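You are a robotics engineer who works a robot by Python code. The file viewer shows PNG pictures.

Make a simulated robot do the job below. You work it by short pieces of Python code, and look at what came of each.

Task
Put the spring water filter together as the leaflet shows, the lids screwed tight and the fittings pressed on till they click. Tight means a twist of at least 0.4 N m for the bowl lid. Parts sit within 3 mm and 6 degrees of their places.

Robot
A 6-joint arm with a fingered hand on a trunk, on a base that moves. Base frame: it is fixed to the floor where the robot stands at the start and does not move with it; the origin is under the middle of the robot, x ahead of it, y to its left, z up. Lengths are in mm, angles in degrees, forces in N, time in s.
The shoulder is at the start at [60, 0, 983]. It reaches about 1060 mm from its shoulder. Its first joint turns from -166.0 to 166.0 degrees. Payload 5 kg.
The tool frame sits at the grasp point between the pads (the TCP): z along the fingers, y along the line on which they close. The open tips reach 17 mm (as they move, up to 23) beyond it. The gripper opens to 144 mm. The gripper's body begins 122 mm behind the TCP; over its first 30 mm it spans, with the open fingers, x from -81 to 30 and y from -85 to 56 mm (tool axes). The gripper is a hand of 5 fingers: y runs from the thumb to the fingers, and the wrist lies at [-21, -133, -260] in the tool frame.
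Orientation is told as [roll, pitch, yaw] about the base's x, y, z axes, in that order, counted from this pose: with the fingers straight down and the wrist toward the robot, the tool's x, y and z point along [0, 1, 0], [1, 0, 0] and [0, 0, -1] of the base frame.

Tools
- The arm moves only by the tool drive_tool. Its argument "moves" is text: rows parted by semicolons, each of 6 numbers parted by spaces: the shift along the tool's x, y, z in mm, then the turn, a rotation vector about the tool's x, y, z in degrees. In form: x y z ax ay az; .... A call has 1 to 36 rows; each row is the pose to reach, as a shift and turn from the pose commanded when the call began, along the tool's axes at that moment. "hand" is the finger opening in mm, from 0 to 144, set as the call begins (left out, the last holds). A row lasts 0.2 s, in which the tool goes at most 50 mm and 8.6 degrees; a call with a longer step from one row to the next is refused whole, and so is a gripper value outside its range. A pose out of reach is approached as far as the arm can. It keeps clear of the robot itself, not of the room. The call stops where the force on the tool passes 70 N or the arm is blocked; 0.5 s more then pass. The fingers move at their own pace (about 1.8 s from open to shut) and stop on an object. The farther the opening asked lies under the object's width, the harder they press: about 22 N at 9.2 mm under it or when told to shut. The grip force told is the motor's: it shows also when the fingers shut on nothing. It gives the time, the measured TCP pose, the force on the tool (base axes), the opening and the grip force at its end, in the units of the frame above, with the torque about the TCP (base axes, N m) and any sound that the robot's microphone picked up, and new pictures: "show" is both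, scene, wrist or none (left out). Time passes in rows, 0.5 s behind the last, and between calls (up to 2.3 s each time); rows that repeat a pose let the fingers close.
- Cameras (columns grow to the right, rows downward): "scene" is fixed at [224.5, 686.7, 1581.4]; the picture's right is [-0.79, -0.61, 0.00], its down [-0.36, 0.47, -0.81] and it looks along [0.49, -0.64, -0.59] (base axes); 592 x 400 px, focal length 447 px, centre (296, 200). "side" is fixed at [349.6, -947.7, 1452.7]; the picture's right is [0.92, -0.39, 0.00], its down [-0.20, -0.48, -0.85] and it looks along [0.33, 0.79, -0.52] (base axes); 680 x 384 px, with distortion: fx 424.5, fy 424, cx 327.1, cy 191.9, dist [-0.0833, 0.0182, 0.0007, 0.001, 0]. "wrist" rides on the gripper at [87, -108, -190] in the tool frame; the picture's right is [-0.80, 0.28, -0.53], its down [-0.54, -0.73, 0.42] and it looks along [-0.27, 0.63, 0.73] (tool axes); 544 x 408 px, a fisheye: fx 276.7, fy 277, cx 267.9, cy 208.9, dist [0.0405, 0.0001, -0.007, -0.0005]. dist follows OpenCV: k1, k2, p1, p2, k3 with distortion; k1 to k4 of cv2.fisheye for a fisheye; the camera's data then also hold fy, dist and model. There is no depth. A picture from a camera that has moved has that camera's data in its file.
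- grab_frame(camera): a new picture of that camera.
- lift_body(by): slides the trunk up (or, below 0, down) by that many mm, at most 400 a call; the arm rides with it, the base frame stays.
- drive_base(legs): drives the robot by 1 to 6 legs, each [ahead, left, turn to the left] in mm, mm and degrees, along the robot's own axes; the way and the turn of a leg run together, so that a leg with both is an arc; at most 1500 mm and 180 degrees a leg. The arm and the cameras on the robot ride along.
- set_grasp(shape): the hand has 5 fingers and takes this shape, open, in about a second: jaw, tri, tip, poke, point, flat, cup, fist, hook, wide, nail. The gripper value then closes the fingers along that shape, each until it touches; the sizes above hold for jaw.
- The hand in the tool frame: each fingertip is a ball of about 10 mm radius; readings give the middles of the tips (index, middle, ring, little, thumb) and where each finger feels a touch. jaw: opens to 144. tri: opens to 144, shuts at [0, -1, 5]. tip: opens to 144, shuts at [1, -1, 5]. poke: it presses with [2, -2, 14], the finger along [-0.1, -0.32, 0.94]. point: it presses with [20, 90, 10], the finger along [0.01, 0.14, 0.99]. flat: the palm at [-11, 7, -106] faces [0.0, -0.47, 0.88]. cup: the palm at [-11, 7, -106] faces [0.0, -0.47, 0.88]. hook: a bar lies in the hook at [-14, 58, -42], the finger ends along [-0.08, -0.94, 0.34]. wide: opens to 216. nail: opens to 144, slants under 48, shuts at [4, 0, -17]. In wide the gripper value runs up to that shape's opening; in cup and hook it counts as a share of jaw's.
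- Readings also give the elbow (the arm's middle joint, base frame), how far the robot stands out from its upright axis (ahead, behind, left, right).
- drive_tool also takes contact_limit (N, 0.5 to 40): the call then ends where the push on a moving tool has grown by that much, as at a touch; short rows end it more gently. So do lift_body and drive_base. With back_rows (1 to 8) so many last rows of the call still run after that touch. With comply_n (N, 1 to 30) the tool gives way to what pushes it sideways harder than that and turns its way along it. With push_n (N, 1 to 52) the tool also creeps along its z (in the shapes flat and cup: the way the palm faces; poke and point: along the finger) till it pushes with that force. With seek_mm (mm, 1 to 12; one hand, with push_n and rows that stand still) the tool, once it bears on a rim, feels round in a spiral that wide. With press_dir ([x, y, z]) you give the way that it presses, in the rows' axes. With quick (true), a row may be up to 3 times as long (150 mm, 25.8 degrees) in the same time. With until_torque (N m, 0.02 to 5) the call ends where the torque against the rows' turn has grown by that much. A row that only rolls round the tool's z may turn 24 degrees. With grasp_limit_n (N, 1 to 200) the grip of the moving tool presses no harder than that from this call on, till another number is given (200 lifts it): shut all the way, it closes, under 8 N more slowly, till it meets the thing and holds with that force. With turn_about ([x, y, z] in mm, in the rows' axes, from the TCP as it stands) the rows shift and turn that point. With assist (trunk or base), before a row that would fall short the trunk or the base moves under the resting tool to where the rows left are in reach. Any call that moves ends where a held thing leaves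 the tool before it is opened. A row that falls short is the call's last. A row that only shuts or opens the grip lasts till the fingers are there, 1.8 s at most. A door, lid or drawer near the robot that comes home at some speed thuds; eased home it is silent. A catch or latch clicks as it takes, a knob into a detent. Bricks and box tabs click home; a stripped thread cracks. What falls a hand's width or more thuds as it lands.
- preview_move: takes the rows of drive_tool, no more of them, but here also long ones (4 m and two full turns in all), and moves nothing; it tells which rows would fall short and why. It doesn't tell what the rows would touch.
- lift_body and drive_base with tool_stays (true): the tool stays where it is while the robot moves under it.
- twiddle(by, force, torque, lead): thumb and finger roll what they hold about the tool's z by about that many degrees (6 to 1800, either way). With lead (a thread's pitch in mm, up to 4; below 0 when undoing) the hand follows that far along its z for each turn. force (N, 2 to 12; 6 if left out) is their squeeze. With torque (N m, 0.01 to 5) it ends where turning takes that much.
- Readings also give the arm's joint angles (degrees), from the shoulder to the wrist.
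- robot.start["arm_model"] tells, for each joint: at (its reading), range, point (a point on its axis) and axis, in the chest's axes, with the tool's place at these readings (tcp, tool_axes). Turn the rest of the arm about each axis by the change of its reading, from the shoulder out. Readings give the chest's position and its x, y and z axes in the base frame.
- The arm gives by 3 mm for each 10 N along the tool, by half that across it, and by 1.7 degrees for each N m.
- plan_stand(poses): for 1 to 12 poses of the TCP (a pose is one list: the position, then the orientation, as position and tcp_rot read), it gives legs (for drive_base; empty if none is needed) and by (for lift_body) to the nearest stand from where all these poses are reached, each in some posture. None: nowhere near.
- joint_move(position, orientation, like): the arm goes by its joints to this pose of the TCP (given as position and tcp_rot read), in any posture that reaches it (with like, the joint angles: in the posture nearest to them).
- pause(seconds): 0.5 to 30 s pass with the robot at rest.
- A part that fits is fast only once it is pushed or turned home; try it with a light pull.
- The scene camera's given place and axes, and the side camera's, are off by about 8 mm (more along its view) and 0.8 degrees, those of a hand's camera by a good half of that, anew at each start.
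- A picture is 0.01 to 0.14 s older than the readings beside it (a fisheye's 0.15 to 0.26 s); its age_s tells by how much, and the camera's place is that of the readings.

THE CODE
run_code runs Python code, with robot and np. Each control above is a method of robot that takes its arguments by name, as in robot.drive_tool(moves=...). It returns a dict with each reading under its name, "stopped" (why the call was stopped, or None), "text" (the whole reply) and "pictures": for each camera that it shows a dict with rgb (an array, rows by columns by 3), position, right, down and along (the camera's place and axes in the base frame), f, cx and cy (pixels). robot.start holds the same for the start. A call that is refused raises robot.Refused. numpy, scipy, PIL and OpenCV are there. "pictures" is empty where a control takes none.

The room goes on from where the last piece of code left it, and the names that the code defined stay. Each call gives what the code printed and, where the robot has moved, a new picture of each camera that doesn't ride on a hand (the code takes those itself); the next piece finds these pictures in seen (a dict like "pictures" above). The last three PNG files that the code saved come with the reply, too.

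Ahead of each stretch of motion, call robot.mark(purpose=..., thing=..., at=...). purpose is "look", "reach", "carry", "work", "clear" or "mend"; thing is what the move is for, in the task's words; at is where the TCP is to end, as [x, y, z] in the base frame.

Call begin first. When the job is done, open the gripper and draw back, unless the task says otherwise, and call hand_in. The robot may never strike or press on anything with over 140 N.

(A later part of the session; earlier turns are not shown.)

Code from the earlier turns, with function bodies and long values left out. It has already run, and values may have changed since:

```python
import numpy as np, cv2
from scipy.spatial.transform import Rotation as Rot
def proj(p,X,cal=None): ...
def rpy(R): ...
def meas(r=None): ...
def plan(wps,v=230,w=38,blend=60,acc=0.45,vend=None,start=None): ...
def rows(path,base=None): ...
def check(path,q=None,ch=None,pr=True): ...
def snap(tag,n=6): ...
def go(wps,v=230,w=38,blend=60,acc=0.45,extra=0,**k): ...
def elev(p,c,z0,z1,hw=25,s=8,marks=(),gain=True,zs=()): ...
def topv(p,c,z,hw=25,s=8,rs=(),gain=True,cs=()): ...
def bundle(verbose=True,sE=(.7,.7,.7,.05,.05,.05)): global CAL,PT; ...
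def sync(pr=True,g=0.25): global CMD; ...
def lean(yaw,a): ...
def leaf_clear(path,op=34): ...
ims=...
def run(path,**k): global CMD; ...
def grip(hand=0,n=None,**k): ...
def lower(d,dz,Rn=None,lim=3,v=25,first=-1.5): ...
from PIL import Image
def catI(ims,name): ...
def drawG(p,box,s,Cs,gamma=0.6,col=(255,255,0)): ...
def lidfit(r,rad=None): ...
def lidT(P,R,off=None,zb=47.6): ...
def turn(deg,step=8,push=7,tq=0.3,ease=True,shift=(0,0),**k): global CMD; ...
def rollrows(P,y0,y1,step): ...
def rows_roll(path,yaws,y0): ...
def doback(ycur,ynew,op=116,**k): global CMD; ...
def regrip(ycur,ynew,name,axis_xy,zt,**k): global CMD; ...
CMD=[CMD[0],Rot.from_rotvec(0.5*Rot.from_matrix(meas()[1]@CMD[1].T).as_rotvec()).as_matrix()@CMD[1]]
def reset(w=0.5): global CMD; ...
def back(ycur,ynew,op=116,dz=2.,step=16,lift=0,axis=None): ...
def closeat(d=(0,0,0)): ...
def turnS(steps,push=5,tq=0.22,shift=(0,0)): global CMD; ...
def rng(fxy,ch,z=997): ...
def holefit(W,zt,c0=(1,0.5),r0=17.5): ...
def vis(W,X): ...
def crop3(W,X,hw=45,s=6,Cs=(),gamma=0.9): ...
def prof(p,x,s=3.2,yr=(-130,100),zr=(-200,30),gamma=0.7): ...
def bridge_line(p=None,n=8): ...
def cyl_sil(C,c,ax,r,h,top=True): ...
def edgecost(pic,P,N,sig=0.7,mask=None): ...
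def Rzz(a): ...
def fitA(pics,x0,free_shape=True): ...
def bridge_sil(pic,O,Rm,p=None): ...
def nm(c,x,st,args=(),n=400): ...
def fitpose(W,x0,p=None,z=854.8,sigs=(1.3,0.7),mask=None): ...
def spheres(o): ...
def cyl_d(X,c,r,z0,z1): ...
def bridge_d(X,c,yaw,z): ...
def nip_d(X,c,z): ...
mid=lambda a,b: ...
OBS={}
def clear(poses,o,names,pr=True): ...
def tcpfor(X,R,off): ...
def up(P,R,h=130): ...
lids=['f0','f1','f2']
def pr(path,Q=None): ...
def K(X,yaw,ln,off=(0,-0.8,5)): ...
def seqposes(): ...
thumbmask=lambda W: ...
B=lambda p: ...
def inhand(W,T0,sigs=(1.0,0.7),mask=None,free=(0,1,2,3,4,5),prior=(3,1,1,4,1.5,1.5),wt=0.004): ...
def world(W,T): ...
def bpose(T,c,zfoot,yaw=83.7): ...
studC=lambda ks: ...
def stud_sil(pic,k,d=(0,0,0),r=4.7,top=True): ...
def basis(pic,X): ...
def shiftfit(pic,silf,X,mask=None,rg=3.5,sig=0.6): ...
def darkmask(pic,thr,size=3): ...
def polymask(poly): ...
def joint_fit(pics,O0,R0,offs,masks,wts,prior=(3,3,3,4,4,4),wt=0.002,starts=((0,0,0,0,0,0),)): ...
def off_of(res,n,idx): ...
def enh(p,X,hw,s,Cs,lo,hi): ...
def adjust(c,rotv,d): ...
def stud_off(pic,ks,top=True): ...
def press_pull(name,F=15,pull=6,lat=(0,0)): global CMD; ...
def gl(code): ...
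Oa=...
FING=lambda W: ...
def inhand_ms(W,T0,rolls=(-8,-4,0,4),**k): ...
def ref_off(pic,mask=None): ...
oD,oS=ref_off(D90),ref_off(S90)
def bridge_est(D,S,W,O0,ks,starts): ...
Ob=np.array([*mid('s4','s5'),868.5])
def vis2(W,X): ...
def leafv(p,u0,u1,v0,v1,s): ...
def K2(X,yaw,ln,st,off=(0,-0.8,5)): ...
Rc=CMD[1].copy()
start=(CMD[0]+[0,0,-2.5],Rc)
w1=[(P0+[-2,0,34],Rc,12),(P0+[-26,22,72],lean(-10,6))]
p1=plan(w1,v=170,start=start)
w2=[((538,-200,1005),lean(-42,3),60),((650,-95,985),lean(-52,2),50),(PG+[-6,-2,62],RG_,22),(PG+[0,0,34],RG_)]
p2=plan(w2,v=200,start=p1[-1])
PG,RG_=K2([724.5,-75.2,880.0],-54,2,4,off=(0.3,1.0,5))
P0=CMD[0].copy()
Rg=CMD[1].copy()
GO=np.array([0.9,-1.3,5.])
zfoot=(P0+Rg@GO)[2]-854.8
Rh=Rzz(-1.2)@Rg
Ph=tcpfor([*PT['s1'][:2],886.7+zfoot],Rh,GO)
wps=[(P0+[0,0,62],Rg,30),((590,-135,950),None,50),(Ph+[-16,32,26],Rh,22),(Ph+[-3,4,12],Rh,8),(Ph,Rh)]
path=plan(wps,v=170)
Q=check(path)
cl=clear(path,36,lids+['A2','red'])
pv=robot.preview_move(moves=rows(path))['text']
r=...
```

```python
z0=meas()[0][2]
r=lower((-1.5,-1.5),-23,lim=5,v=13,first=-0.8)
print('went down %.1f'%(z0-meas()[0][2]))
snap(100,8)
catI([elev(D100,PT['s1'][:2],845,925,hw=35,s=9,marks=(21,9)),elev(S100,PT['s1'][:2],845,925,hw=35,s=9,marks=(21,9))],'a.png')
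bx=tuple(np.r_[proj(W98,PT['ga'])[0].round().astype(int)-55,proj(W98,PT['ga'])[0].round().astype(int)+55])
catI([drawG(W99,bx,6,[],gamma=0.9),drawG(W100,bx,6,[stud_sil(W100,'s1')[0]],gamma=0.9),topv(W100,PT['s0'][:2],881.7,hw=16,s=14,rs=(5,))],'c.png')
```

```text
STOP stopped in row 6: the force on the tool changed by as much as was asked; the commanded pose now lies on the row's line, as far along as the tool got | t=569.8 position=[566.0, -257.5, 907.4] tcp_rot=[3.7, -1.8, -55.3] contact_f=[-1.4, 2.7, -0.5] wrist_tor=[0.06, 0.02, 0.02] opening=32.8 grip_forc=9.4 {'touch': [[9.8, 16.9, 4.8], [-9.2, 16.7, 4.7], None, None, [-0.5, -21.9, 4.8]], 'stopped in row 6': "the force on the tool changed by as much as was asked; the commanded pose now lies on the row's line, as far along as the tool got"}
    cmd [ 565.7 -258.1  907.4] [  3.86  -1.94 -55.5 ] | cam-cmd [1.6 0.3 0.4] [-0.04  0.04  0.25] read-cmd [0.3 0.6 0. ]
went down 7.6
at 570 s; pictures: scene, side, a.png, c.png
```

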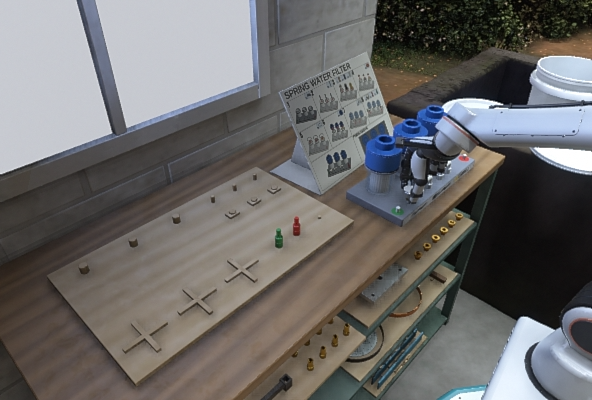

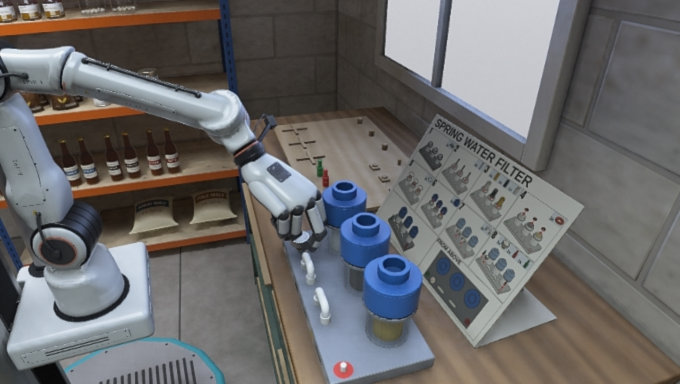

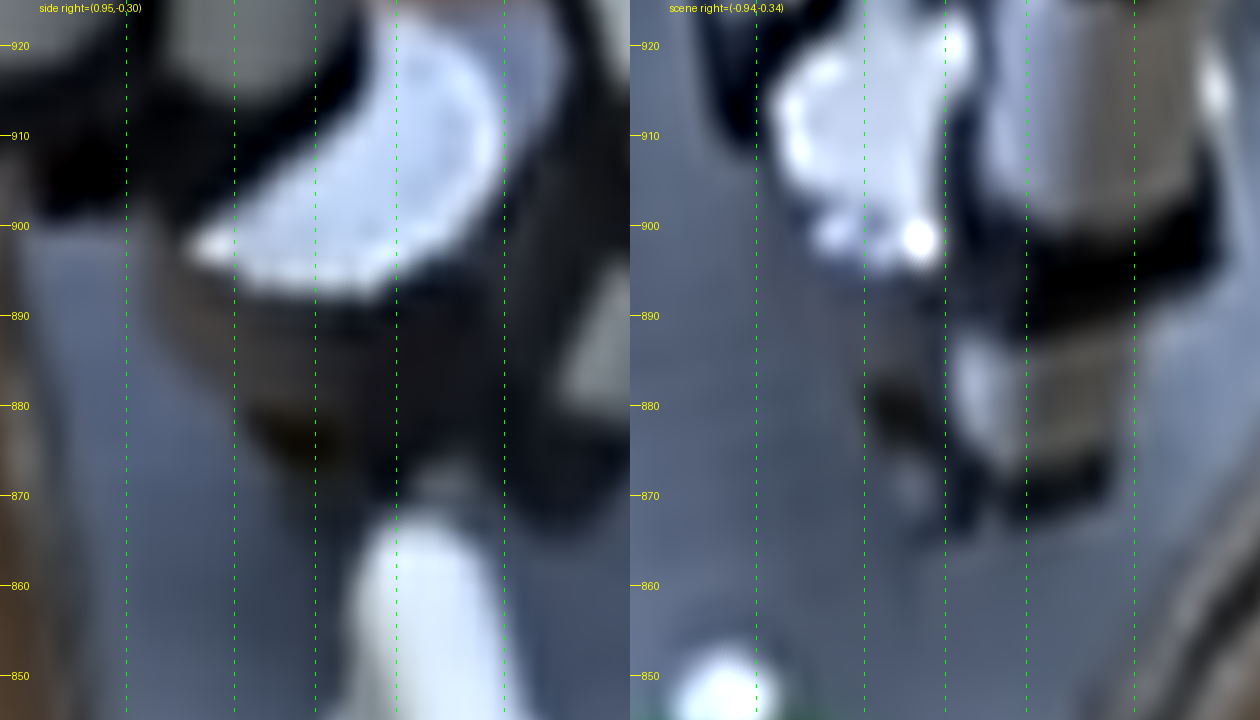

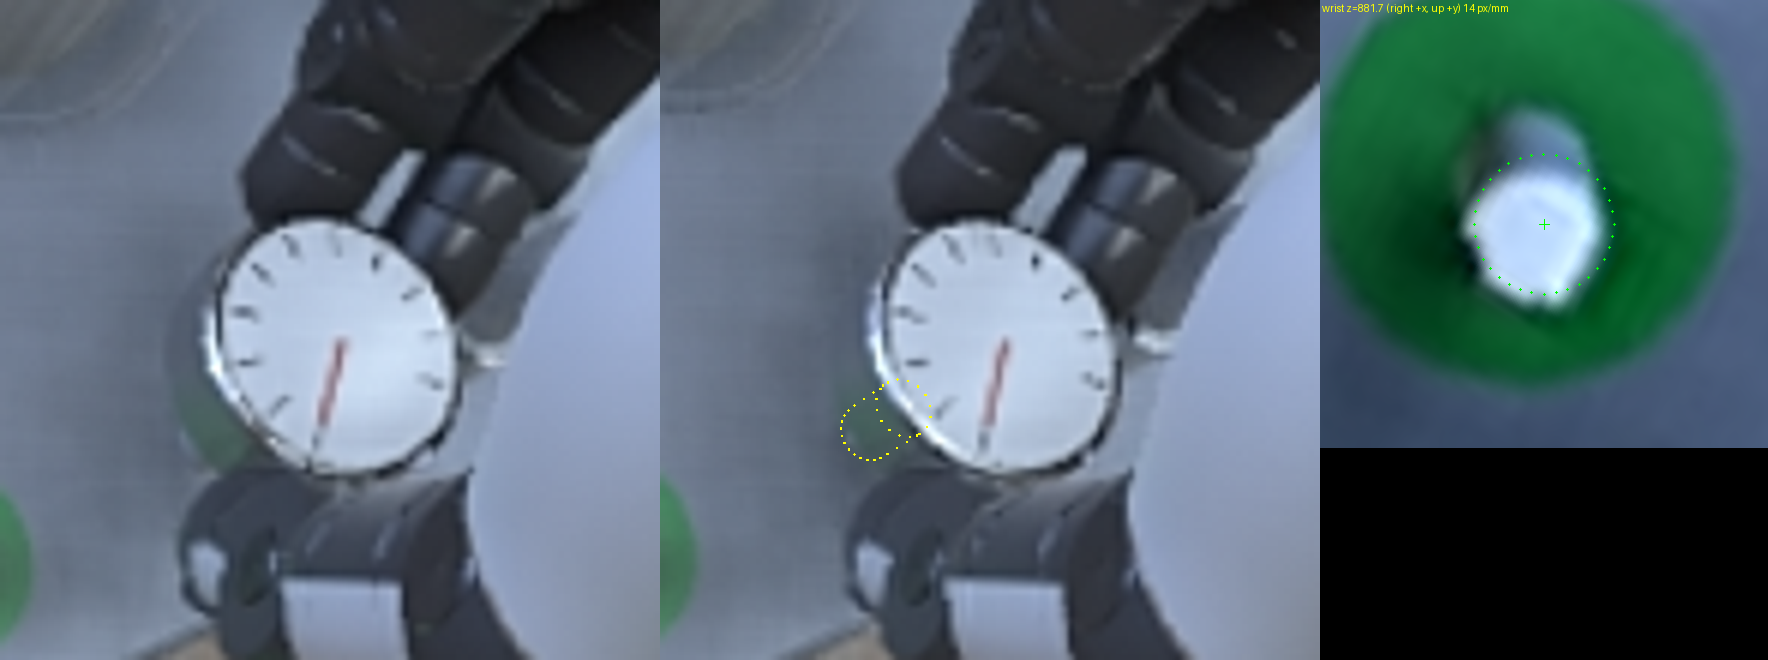

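```python
z0=meas()[0][2]
r=lower((-0.6,0.9),-15,lim=6,v=11,first=0.0)
print('went down %.1f'%(z0-meas()[0][2]))
snap(101,8)
catI([elev(D101,PT['s1'][:2],845,925,hw=35,s=9,marks=(21,9)),elev(S101,PT['s1'][:2],845,925,hw=35,s=9,marks=(21,9))],'a.png')
catI([drawG(W99,bx,6,[],gamma=0.9),drawG(W101,bx,6,[stud_sil(W101,'s1')[0]],gamma=0.9),topv(W101,PT['s1'][:2],898.4,hw=28,s=10,rs=(20.8,))],'c.png')
```

```text
STOP stopped in row 10: the force on the tool changed by as much as was asked; the commanded pose now lies on the row's line, as far along as the tool got | t=572.4 position=[564.9, -257.4, 897.4] tcp_rot=[3.9, -2.0, -55.4] contact_f=[-1.9, 1.0, 1.9] wrist_tor=[-0.03, 0.01, -0.04] opening=34.1 grip_forc=9.7 {'touch': [[9.7, 17.8, 5.2], [-8.4, 17.4, 4.8], None, None, [-0.6, -22.1, 3.6]], 'heard': 'snap', 'stopped in row 10': "the force on the tool changed by as much as was asked; the commanded pose now lies on the row's line, as far along as the tool got"}
    cmd [ 565.3 -257.1  897.4] [  3.84  -1.94 -55.42] | cam-cmd [ 0.5 -0.   0.2] [-0.14  0.01 -0.02] read-cmd [-0.4 -0.3 -0. ]
went down 10.0
at 572 s; pictures: scene, side, a.png, c.png
```

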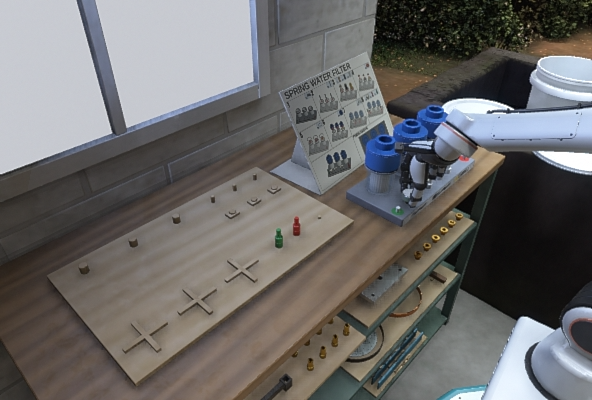

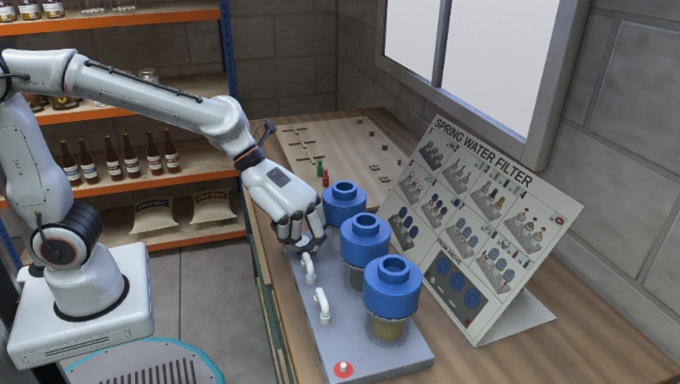

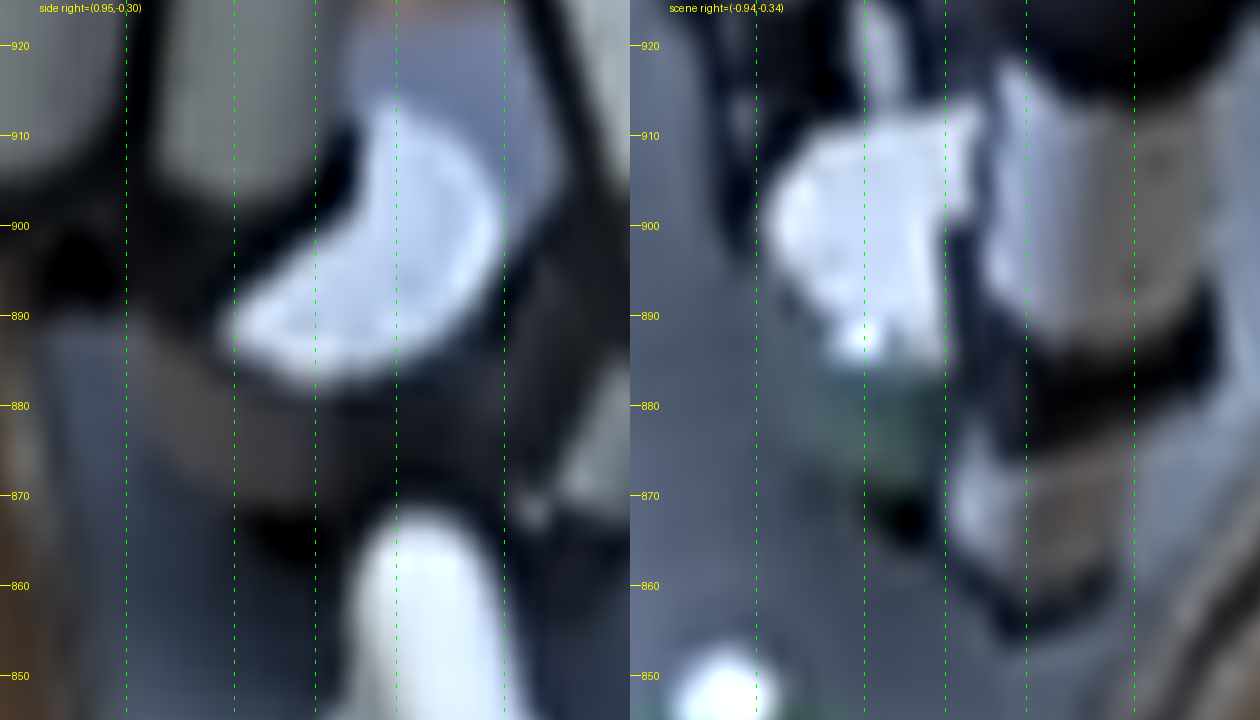

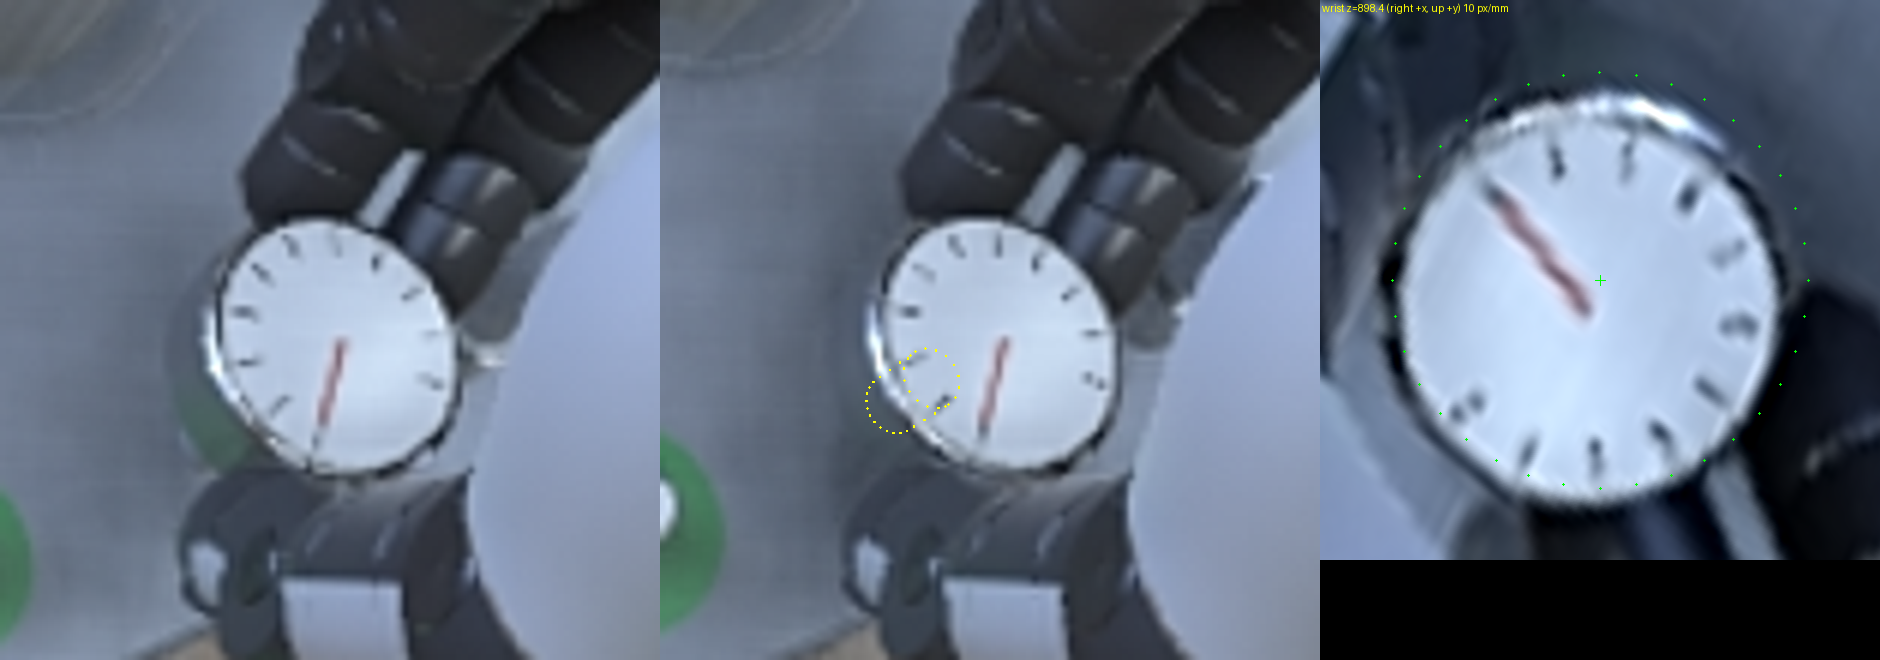

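```python
zs=meas()[0][2]
r=press_pull('gauge',F=11,pull=4,lat=(-0.4,0.2))
held=r['contact_force'][2]<-2.5 and meas()[0][2]-zs<2.5
print('holds',held)
PR,RR_=K2([*PT['red'][:2],878],-45,3,0,off=(0.3,-0.5,5))
P0=meas()[0]-[0,0,1]; Rc=CMD[1].copy(); start=(CMD[0]+[0,0,-2],Rc)
w1=[(P0+[-1,2,32],Rc,12),(P0+[-8,50,62],lean(-54,3),25),((620,-100,965),None,50),(PR+[-8,-8,78],RR_,25),(PR+[0,0,48],RR_)]
p1=plan(w1,v=190,start=start); cl=clear([start]+p1,44,lids+['A2','red','grn']); clear(p1[1:],44,['ga2']); Q=check(p1); print(Q[:,1].min())
pv=robot.preview_move(moves=rows([start]+p1))['text']; print(pv)
if held and pv.startswith('every row') and cl[0][1][0]>3:
    robot.mark(purpose='clear',thing='gauge',at=(P0+[-8,50,62]).round(0).tolist())
    pa=plan(w1[:1]+[(w1[1][0],w1[1][1])],v=150,start=start)
    r=run([start]*3+pa,hand=45)
    reset(0.5)
    robot.mark(purpose='reach',thing='red nipple',at=PR.round(0).tolist())
    r=go(w1[2:],v=190,hand=32)
    snap(102,6)
    catI([topv(W102,PT['red'][:2],906,hw=22,s=12,rs=(5,)),topv(W102,PT['red'][:2],883.5,hw=22,s=12,rs=(9,)),crop3(W102,[*PT['red'][:2],885],65,5)],'a.png')
    catI([elev(D102,PT['s1'][:2],845,925,hw=35,s=9,marks=(21,9)),elev(S102,PT['s1'][:2],845,925,hw=35,s=9,marks=(21,9))],'b.png')
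```

```text
ok | t=573.8 position=[565.6, -257.1, 895.6] tcp_rot=[4.0, -2.3, -55.4] contact_f=[-2.7, -0.1, 9.4] wrist_tor=[0.03, 0.01, -0.06] opening=34.7 grip_forc=10.5 {'touch': [[10.2, 18.0, 4.7], [-7.1, 17.3, 4.5], None, None, [0.5, -21.8, 3.3]]}
    pressed 1.8
ok | t=574.8 position=[565.7, -256.7, 897.3] tcp_rot=[3.7, -2.0, -55.4] contact_f=[-1.9, 0.7, -4.8] wrist_tor=[-0.01, 0.01, -0.07] opening=34.3 grip_forc=10.1 {'touch': [[10.8, 18.0, 4.3], [-8.1, 18.1, 3.9], None, None, [0.1, -21.9, 4.1]]}
    pulled: z -0.1 force [-1.9, 0.7, -4.8]
holds True
    [('f0', (1.6, 'idx2', 3)), ('A2', (3.2, 'mid1', 0)), ('red', (23.9, 'th1', 13))]
    [('ga2', (14.5, 'midnail', 0))]
rows 13 err 0.0 maxstep [6. 5. 0. 5. 5. 8. 3.] min q5 46 min q3 89 end [-19.  16.   0.  89. -61.  73.  59.]
-14.858350938057026
every row is in reach
fingertips at the last pose, as now bent (base frame): [[762.0, 2.0, 926.0], [744.0, -15.0, 927.0], [702.0, -7.0, 1023.0], [689.0, -18.0, 1030.0], [713.0, 32.0, 925.0]]
at 575 s; pictures: scene, side
```

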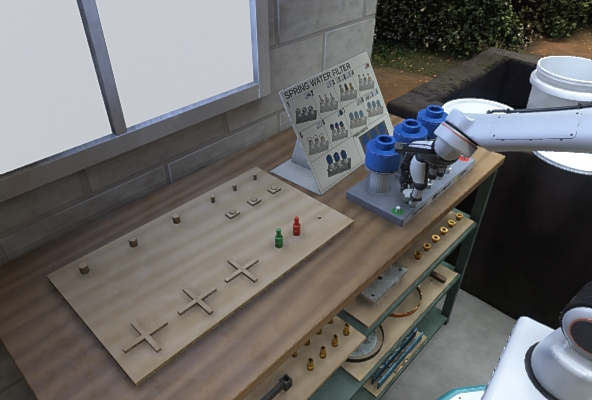

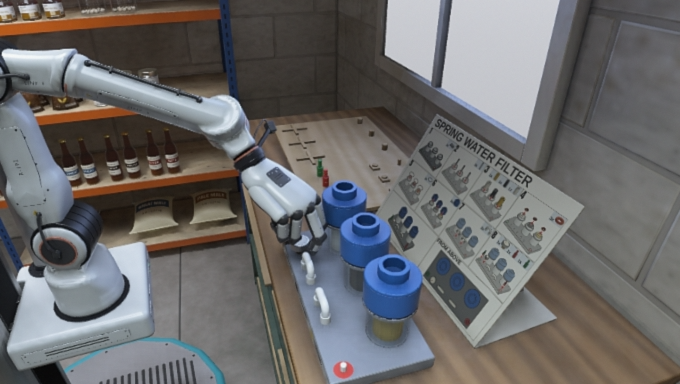

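```python
print(lids, list(OBS.keys()))
print('P0',P0,'Rc',rpy(Rc),'PR',PR,rpy(RR_))
Pm,Rm=meas()
start=(CMD[0]+[0,0,-2],Rc)
for o in (42,44,46):
    print(o,'at start'); clear([start],o,lids+['A2','B2'])
for back in ([-28,35,62],[-20,25,62],[-25,45,55]):
  for rise in ([-1,2,32],[-3,2,32],[-4,4,34]):
    w1=[(P0+rise,Rc,12),(P0+back,Rc,25),((575,-140,965),None,50),(PR+[-12,-10,78],RR_,25),(PR+[0,0,48],RR_)]
    path=plan(w1,v=200,start=start)
    fine=plan(w1,v=40,start=start)
    print(back,rise,len(path)); clear(fine,44,lids+['A2','B2','red','grn']); clear(fine,44,['ga2'])
```

```text
['f0', 'f1', 'f2'] ['f0', 'f1', 'f2', 'A', 'B', 'grn', 'red', 'ga', 'A2', 'B2', 'ga2', 'red2', 'grn2']
P0 [ 565.7 -256.7  896.3] Rc [  3.81  -1.98 -55.42] PR [734.32  10.68 883.02] [  0.  -3. -45.]
42 at start
    [('A2', (3.1, 'mid1', 0)), ('f0', (8.6, 'idx2', 0)), ('f1', (38.6, 'mid2', 0))]
44 at start
    [('A2', (3.2, 'mid1', 0)), ('f0', (8.6, 'idx2', 0)), ('f1', (38.0, 'mid2', 0))]
46 at start
    [('A2', (3.3, 'mid1', 0)), ('f0', (8.6, 'idx2', 0)), ('f1', (37.3, 'mid2', 0))]
[-28, 35, 62] [-1, 2, 32] 13
    [('A2', (3.3, 'mid1', 0)), ('f0', (7.9, 'idx2', 3)), ('red', (23.9, 'th1', 51))]
    [('ga2', (3.1, 'th1', 0))]
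[-28, 35, 62] [-3, 2, 32] 13
    [('A2', (3.2, 'mid1', 0)), ('f0', (8.7, 'idx2', 1)), ('red', (23.9, 'th1', 51))]
    [('ga2', (3.2, 'th1', 0))]
[-28, 35, 62] [-4, 4, 34] 13
    [('A2', (3.2, 'mid1', 0)), ('f0', (8.6, 'idx2', 0)), ('red', (23.9, 'th1', 51))]
    [('ga2', (2.9, 'idx1', 1))]
[-20, 25, 62] [-1, 2, 32] 13
    [('A2', (3.3, 'mid1', 0)), ('f0', (7.9, 'idx2', 3)), ('red', (23.9, 'th1', 51))]
    [('ga2', (3.1, 'th1', 0))]
[-20, 25, 62] [-3, 2, 32] 13
    [('A2', (3.2, 'mid1', 0)), ('f0', (8.6, 'idx2', 0)), ('red', (23.9, 'th1', 51))]
    [('ga2', (3.2, 'th1', 0))]
[-20, 25, 62] [-4, 4, 34] 13
    [('A2', (3.2, 'mid1', 0)), ('f0', (8.6, 'idx2', 0)), ('red', (23.9, 'th1', 51))]
    [('ga2', (2.9, 'idx1', 1))]
[-25, 45, 55] [-1, 2, 32] 13
    [('A2', (3.3, 'mid1', 0)), ('f0', (7.8, 'idx2', 4)), ('red', (23.9, 'th1', 51))]
    [('ga2', (3.1, 'th1', 0))]
[-25, 45, 55] [-3, 2, 32] 13
    [('A2', (3.2, 'mid1', 0)), ('f0', (8.6, 'idx2', 0)), ('red', (23.9, 'th1', 51))]
    [('ga2', (3.2, 'th1', 0))]
[-25, 45, 55] [-4, 4, 34] 13
    [('A2', (3.2, 'mid1', 0)), ('f0', (8.6, 'idx2', 0)), ('red', (23.9, 'th1', 51))]
    [('ga2', (2.9, 'idx1', 1))]
at 575 s; pictures: none, as the robot has not moved
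```

```python
w1=[(P0+[-2,2,32],Rc,12),(P0+[-22,30,62],Rc,25),((590,-130,965),None,60),(PR+[-12,-10,76],RR_,25),(PR+[0,0,48],RR_)]
path=[start]*2+plan(w1,v=170,acc=0.7,start=start)
check(path)
print(robot.preview_move(moves=rows(path))['text'])
robot.mark(purpose='clear',thing='gauge',at=(P0+[-22,30,62]).round(0).tolist())
k=2+4
print([p[0].round(0).tolist() for p in path])
```

```text
rows 17 err 0.0 maxstep [5. 5. 0. 5. 3. 5. 3.] min q5 46 min q3 89 end [-19.  16.   0.  89. -61.  73.  59.]
every row is in reach
fingertips at the last pose, as now bent (base frame): [[762.0, 2.0, 926.0], [744.0, -15.0, 927.0], [702.0, -7.0, 1023.0], [689.0, -18.0, 1030.0], [713.0, 32.0, 925.0]]
[[565.0, -257.0, 898.0], [565.0, -257.0, 898.0], [565.0, -257.0, 902.0], [564.0, -256.0, 917.0], [558.0, -246.0, 937.0], [549.0, -222.0, 956.0], [561.0, -191.0, 961.0], [576.0, -160.0, 963.0], [595.0, -132.0, 964.0], [616.0, -106.0, 964.0], [639.0, -81.0, 963.0], [664.0, -57.0, 962.0], [688.0, -33.0, 961.0], [711.0, -11.0, 959.0], [726.0, 4.0, 947.0], [733.0, 9.0, 935.0], [734.0, 11.0, 931.0]]
at 575 s; pictures: scene, side
```

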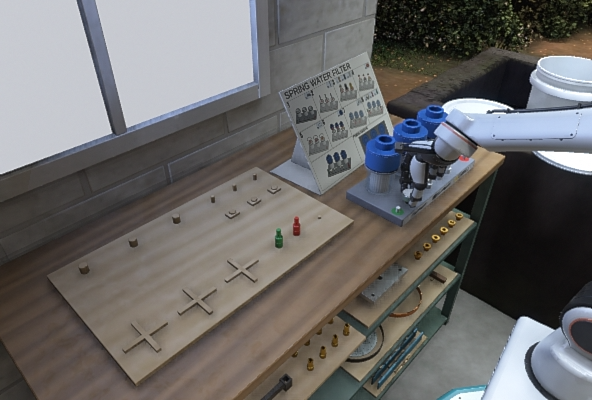

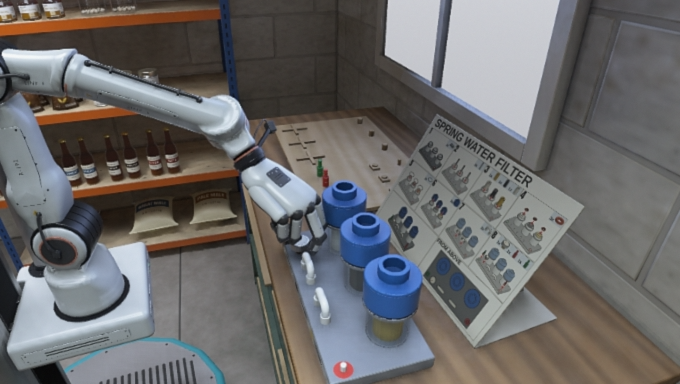

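```python
def dens(path,n=5):
    out=[]
    for (p0,r0),(p1,r1) in zip(path[:-1],path[1:]):
        dv=Rot.from_matrix(r1@r0.T).as_rotvec()
        for t in np.arange(n)/n: out.append((p0+t*(p1-p0),Rot.from_rotvec(t*dv).as_matrix()@r0))
    return out+[path[-1]]
o=clear(dens(path),44,lids+['A2','B2','red','grn','ga2'])
assert o[0][1][0]>2.5
robot.mark(purpose='clear',thing='gauge',at=(P0+[-22,30,62]).round(0).tolist())
r=run(path[:2],hand=44)
print(r['touch'],r['fingertips'])
if not r['stopped']:
    robot.mark(purpose='reach',thing='red nipple',at=PR.round(0).tolist())
    r=run(path[2:]); reset(0.5)
snap(102)
ims=[topv(W102,PT['red'],906,hw=20,s=10,rs=(5.25,)),topv(W102,PT['red'],883.5,hw=20,s=10,rs=(9,)),elev(W102,PT['red'],850,912,hw=20,s=8,marks=(9,)),elev(S102,PT['red'],850,912,hw=20,s=8,marks=(9,)),elev(D102,PT['red'],850,912,hw=20,s=8,marks=(9,))]
catI(ims,'a.png')
Image.fromarray(W102['rgb']).resize((1088,816),Image.BICUBIC).save('w.png')
catI([crop3(S102,PT['s1'],40,8),crop3(D102,PT['s1'],40,8)],'b.png')
```

```text
[('ga2', (3.0, 'th1', 0)), ('A2', (3.2, 'mid1', 5)), ('f0', (8.5, 'idx2', 15))]
ok | t=575.8 position=[566.8, -257.3, 897.2] tcp_rot=[3.8, -2.1, -55.3] contact_f=[-0.9, 0.5, 0.4] wrist_tor=[-0.01, 0.03, 0.0] opening=41.9 grip_forc=0.0 {}
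Traceback (most recent call last):
  File "code171", line 11, in <module>
    print(r['touch'],r['fingertips'])
          ~^^^^^^^^^
KeyError: 'touch'
at 576 s; pictures: scene, side
```

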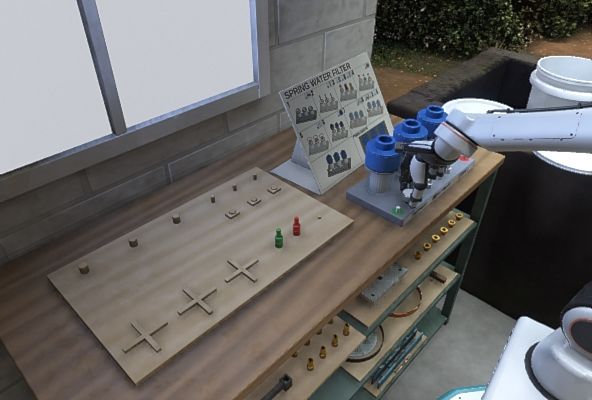

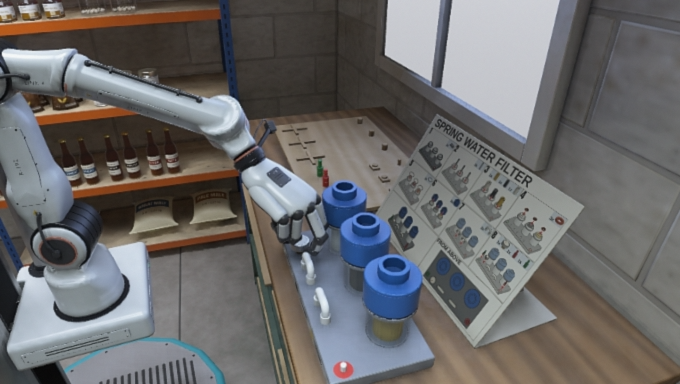

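```python
reset(0.5)
P0=CMD[0].copy(); Rc=CMD[1].copy()
w1=[(P0+[-2,2,32],Rc,12),(P0+[-23,30,61],Rc,25),((590,-130,965),None,60),(PR+[-12,-10,76],RR_,25),(PR+[0,0,48],RR_)]
path=plan(w1,v=170,acc=0.7)
o=clear(dens([tuple(CMD)]+path),43,lids+['A2','B2','red','grn','ga2'])
assert o[0][1][0]>1.5
robot.mark(purpose='reach',thing='red nipple',at=PR.round(0).tolist())
r=run(path); sync(); reset(0.5)
snap(102)
ims=[topv(W102,PT['red'],906,hw=20,s=10,rs=(5.25,)),topv(W102,PT['red'],883.5,hw=20,s=10,rs=(9,)),elev(W102,PT['red'],850,912,hw=20,s=8,marks=(9,)),elev(S102,PT['red'],850,912,hw=20,s=8,marks=(9,)),elev(D102,PT['red'],850,912,hw=20,s=8,marks=(9,))]
catI(ims,'a.png')
Image.fromarray(W102['rgb']).resize((1088,816),Image.BICUBIC).save('w.png')
catI([crop3(S102,PT['s1'],40,8),crop3(D102,PT['s1'],40,8)],'b.png')
```

```text
reset [ 566.2 -257.6  897.3] [  3.79  -2.09 -55.31]
    [('ga2', (1.2, 'th1', 0)), ('A2', (4.0, 'mid1', 0)), ('f0', (7.8, 'idx2', 6))]
Traceback (most recent call last):
  File "code172", line 6, in <module>
    assert o[0][1][0]>1.5
           ^^^^^^^^^^^^^^
AssertionError
at 576 s; pictures: none, as the robot has not moved
```

```python
robot.mark(purpose='reach',thing='red nipple',at=PR.round(0).tolist())
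r=run(path); sync(); reset(0.5)
snap(102)
ims=[topv(W102,PT['red'],906,hw=20,s=10,rs=(5.25,)),topv(W102,PT['red'],883.5,hw=20,s=10,rs=(9,)),elev(W102,PT['red'],850,912,hw=20,s=8,marks=(9,)),elev(S102,PT['red'],850,912,hw=20,s=8,marks=(9,)),elev(D102,PT['red'],850,912,hw=20,s=8,marks=(9,))]
catI(ims,'a.png')
Image.fromarray(W102['rgb']).resize((1088,816),Image.BICUBIC).save('w.png')
catI([crop3(S102,PT['s1'],40,8),crop3(D102,PT['s1'],40,8)],'b.png')
```

```text
ok | t=580.0 position=[733.7, 10.5, 932.4] tcp_rot=[0.2, -3.0, -45.2] contact_f=[0.7, 0.1, 0.4] wrist_tor=[0.01, 0.0, -0.01] opening=43.5 grip_forc=0.1 {}
    cmd [734.3  10.7 931. ] [  0.  -3. -45.] | cam-cmd [-0.9  1.3  1. ] [ 0.29 -0.12 -0.11] read-cmd [-0.6 -0.2  1.4]
    reset [733.6  11.2 932.2] [  0.24  -2.94 -45.16]
at 580 s; pictures: scene, side, a.png, w.png, b.png
```

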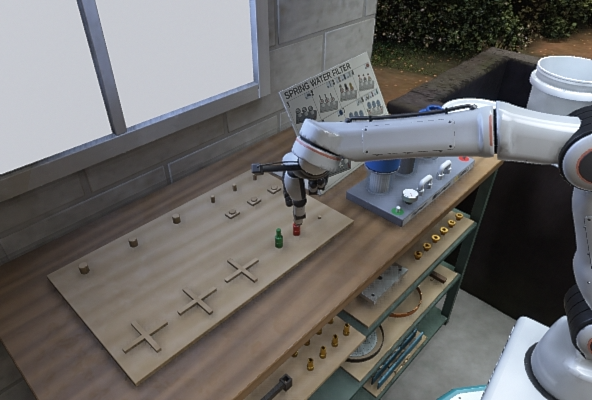

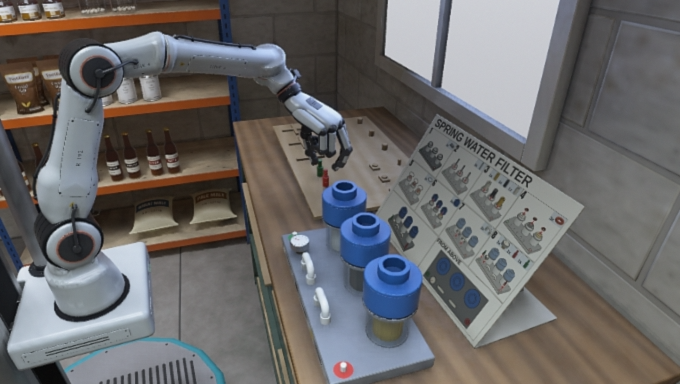

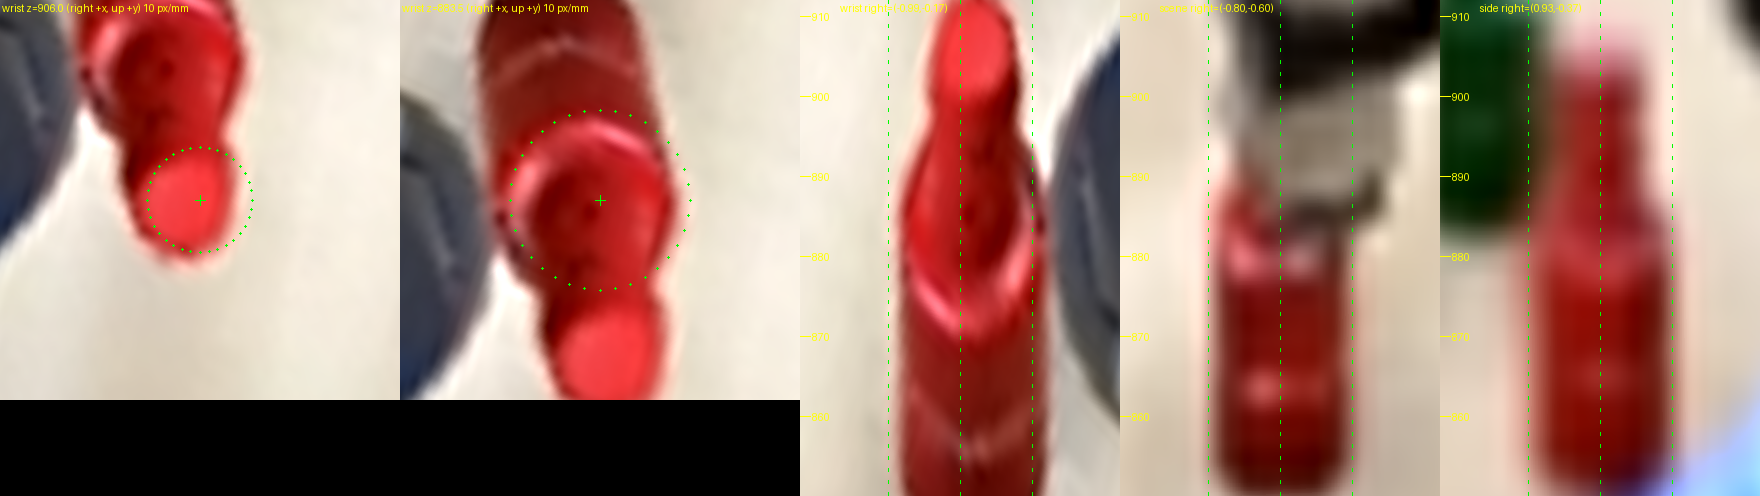

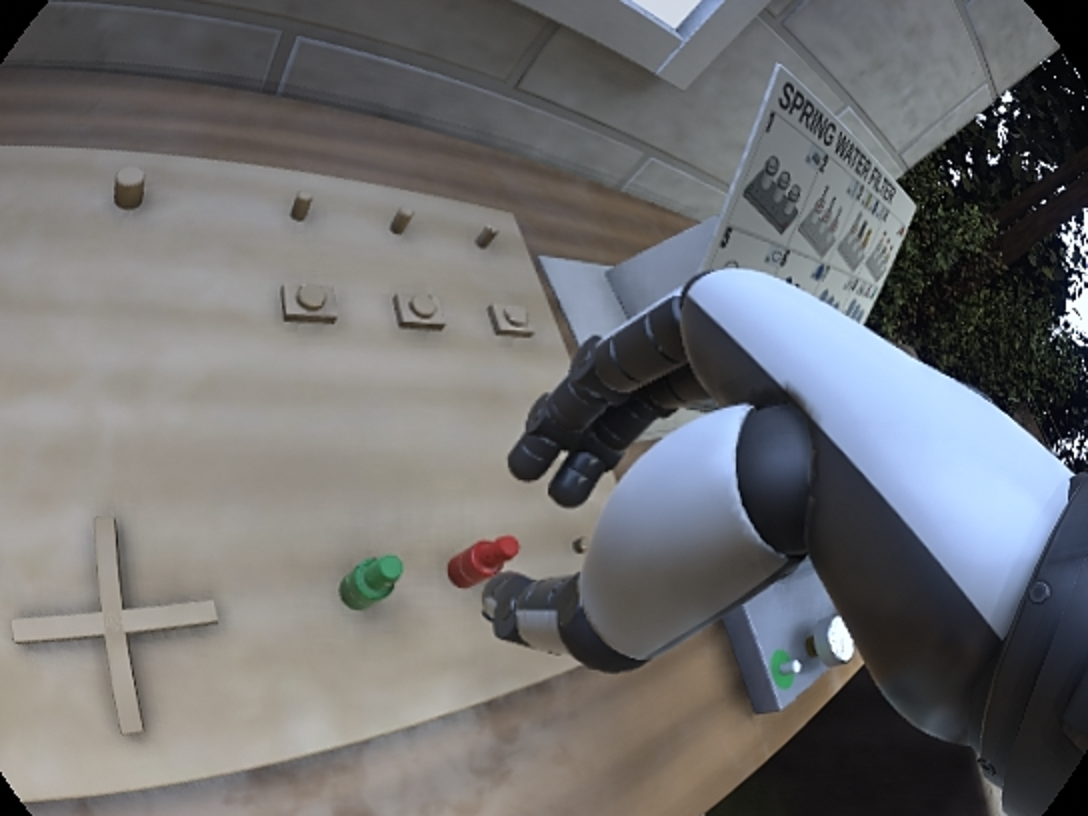

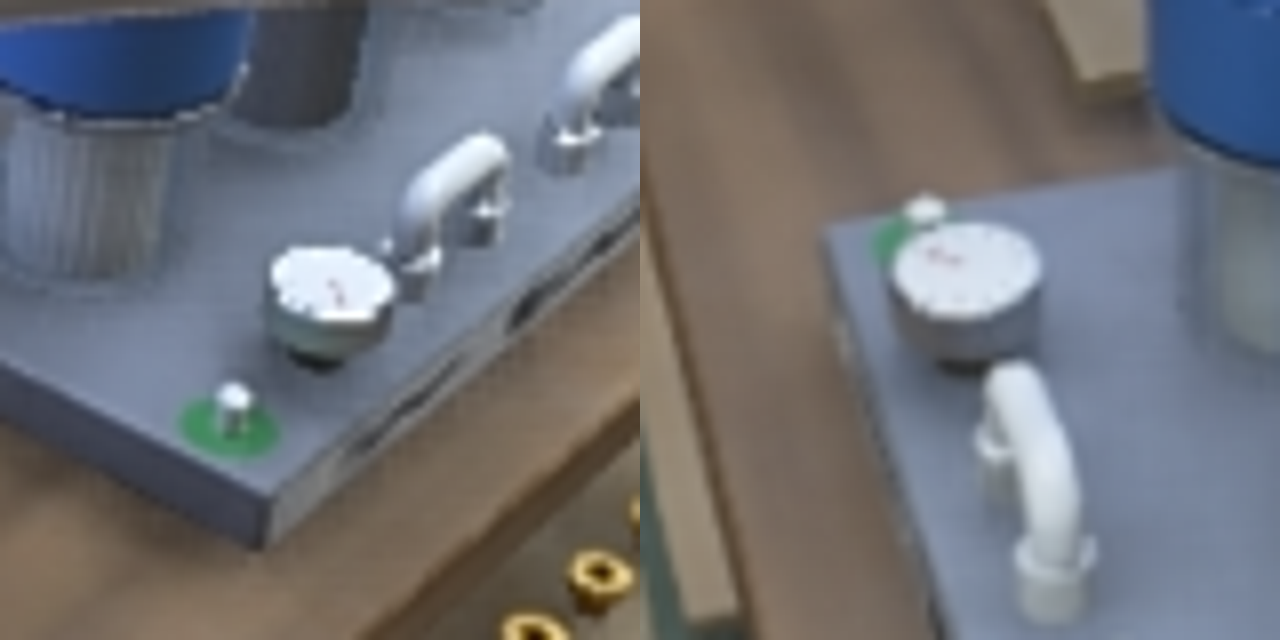

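```python
Xr=np.array([PT['red'][0]-1.4,PT['red'][1]-0.9,877.5])
PR,RR_=K2(Xr,-45,3,0,off=(0.3,-0.5,5))
robot.mark(purpose='reach',thing='red nipple',at=PR.round(0).tolist())
path=plan([(PR+[0,0,25],RR_,15),(PR,RR_)],v=70,acc=0.4)
r=run(path,hand=26); print(r['fingertips'],r.get('touch'))
sync()
snap(103)
ims=[topv(W103,Xr,906,hw=30,s=8,rs=(5.25,)),topv(W103,Xr,883.5,hw=30,s=8,rs=(9,)),elev(S103,Xr,850,912,hw=30,s=8,marks=(9,)),elev(D103,Xr,850,912,hw=30,s=8,marks=(9,))]
catI(ims,'a.png')
```

```text
ok | t=581.5 position=[734.2, 9.0, 881.3] tcp_rot=[0.3, -2.8, -45.1] contact_f=[0.1, 0.0, -0.8] wrist_tor=[-0.01, -0.02, 0.01] opening=24.8 grip_forc=0.1 {}
[[13.0, 22.6, 5.7], [-12.1, 24.1, 5.8], [-35.4, -8.9, -79.5], [-51.8, -11.3, -87.6], [0.0, -24.5, 4.2]] None
    cmd [732.9   9.8 882.5] [  0.  -3. -45.] | cam-cmd [ 0.1 -1.4 -1.4] [ 0.16 -0.04 -0.12] read-cmd [ 1.3 -0.8 -1.2]
at 582 s; pictures: scene, side, a.png
```

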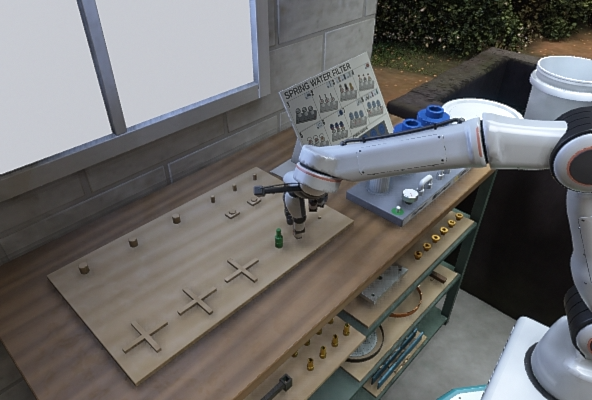

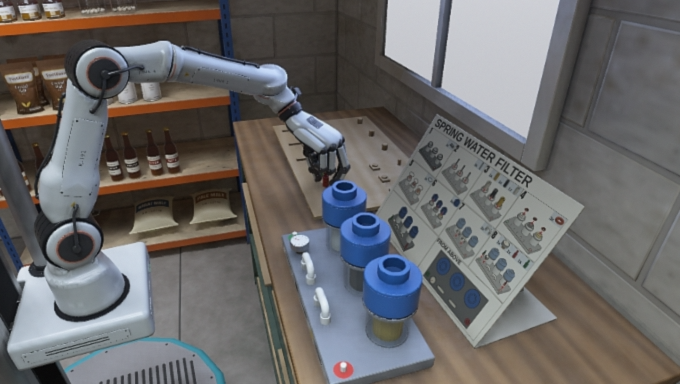

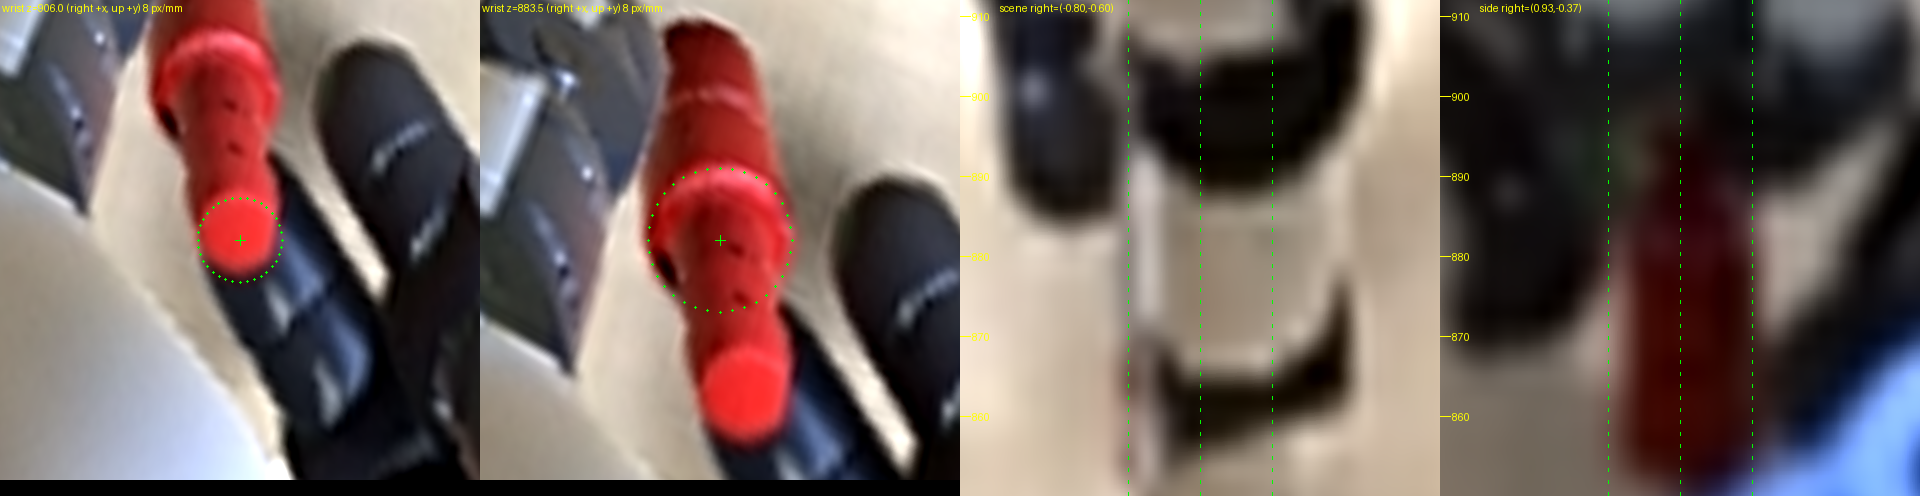

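```python
robot.mark(purpose='reach',thing='red nipple',at=(CMD[0]+[-0.4,1.6,0.5]).round(0).tolist())
tgt=(CMD[0]+[-0.4,1.6,0.5],CMD[1].copy())
r=run([tgt]*4,hand=0,grasp_limit_n=10); print(r['fingertips'],r.get('touch'))
sync()
snap(104)
ims=[topv(W104,Xr,906,hw=30,s=8,rs=(5.25,)),topv(W104,Xr,883.5,hw=30,s=8,rs=(9,)),elev(S104,Xr,850,912,hw=30,s=8,marks=(9,)),elev(D104,Xr,850,912,hw=30,s=8,marks=(9,))]
catI(ims,'a.png')
```

```text
ok | t=582.8 position=[732.3, 11.2, 883.0] tcp_rot=[-0.5, -2.9, -45.0] contact_f=[0.2, 0.7, 1.0] wrist_tor=[-0.03, -0.04, 0.0] opening=5.5 grip_forc=7.1 {'mean force': [-0.12, 0.03, 0.72], 'touch': [[7.5, 6.7, 6.2], [-6.2, 7.6, 4.4], None, None, [-1.4, -9.6, 4.9]]}
[[13.0, 10.8, 7.1], [-13.0, 12.8, 5.8], [-35.1, -9.6, -83.1], [-50.6, -10.8, -92.2], [-1.0, -16.7, 5.2]] [[7.5, 6.7, 6.2], [-6.2, 7.6, 4.4], None, None, [-1.4, -9.6, 4.9]]
    cmd [732.7  11.1 882.7] [  0.05  -2.97 -45.04] | cam-cmd [ 0.7 -0.8 -0.4] [-0.22  0.37 -0.08] read-cmd [-0.4  0.1  0.3]
at 583 s; pictures: scene, side, a.png
```

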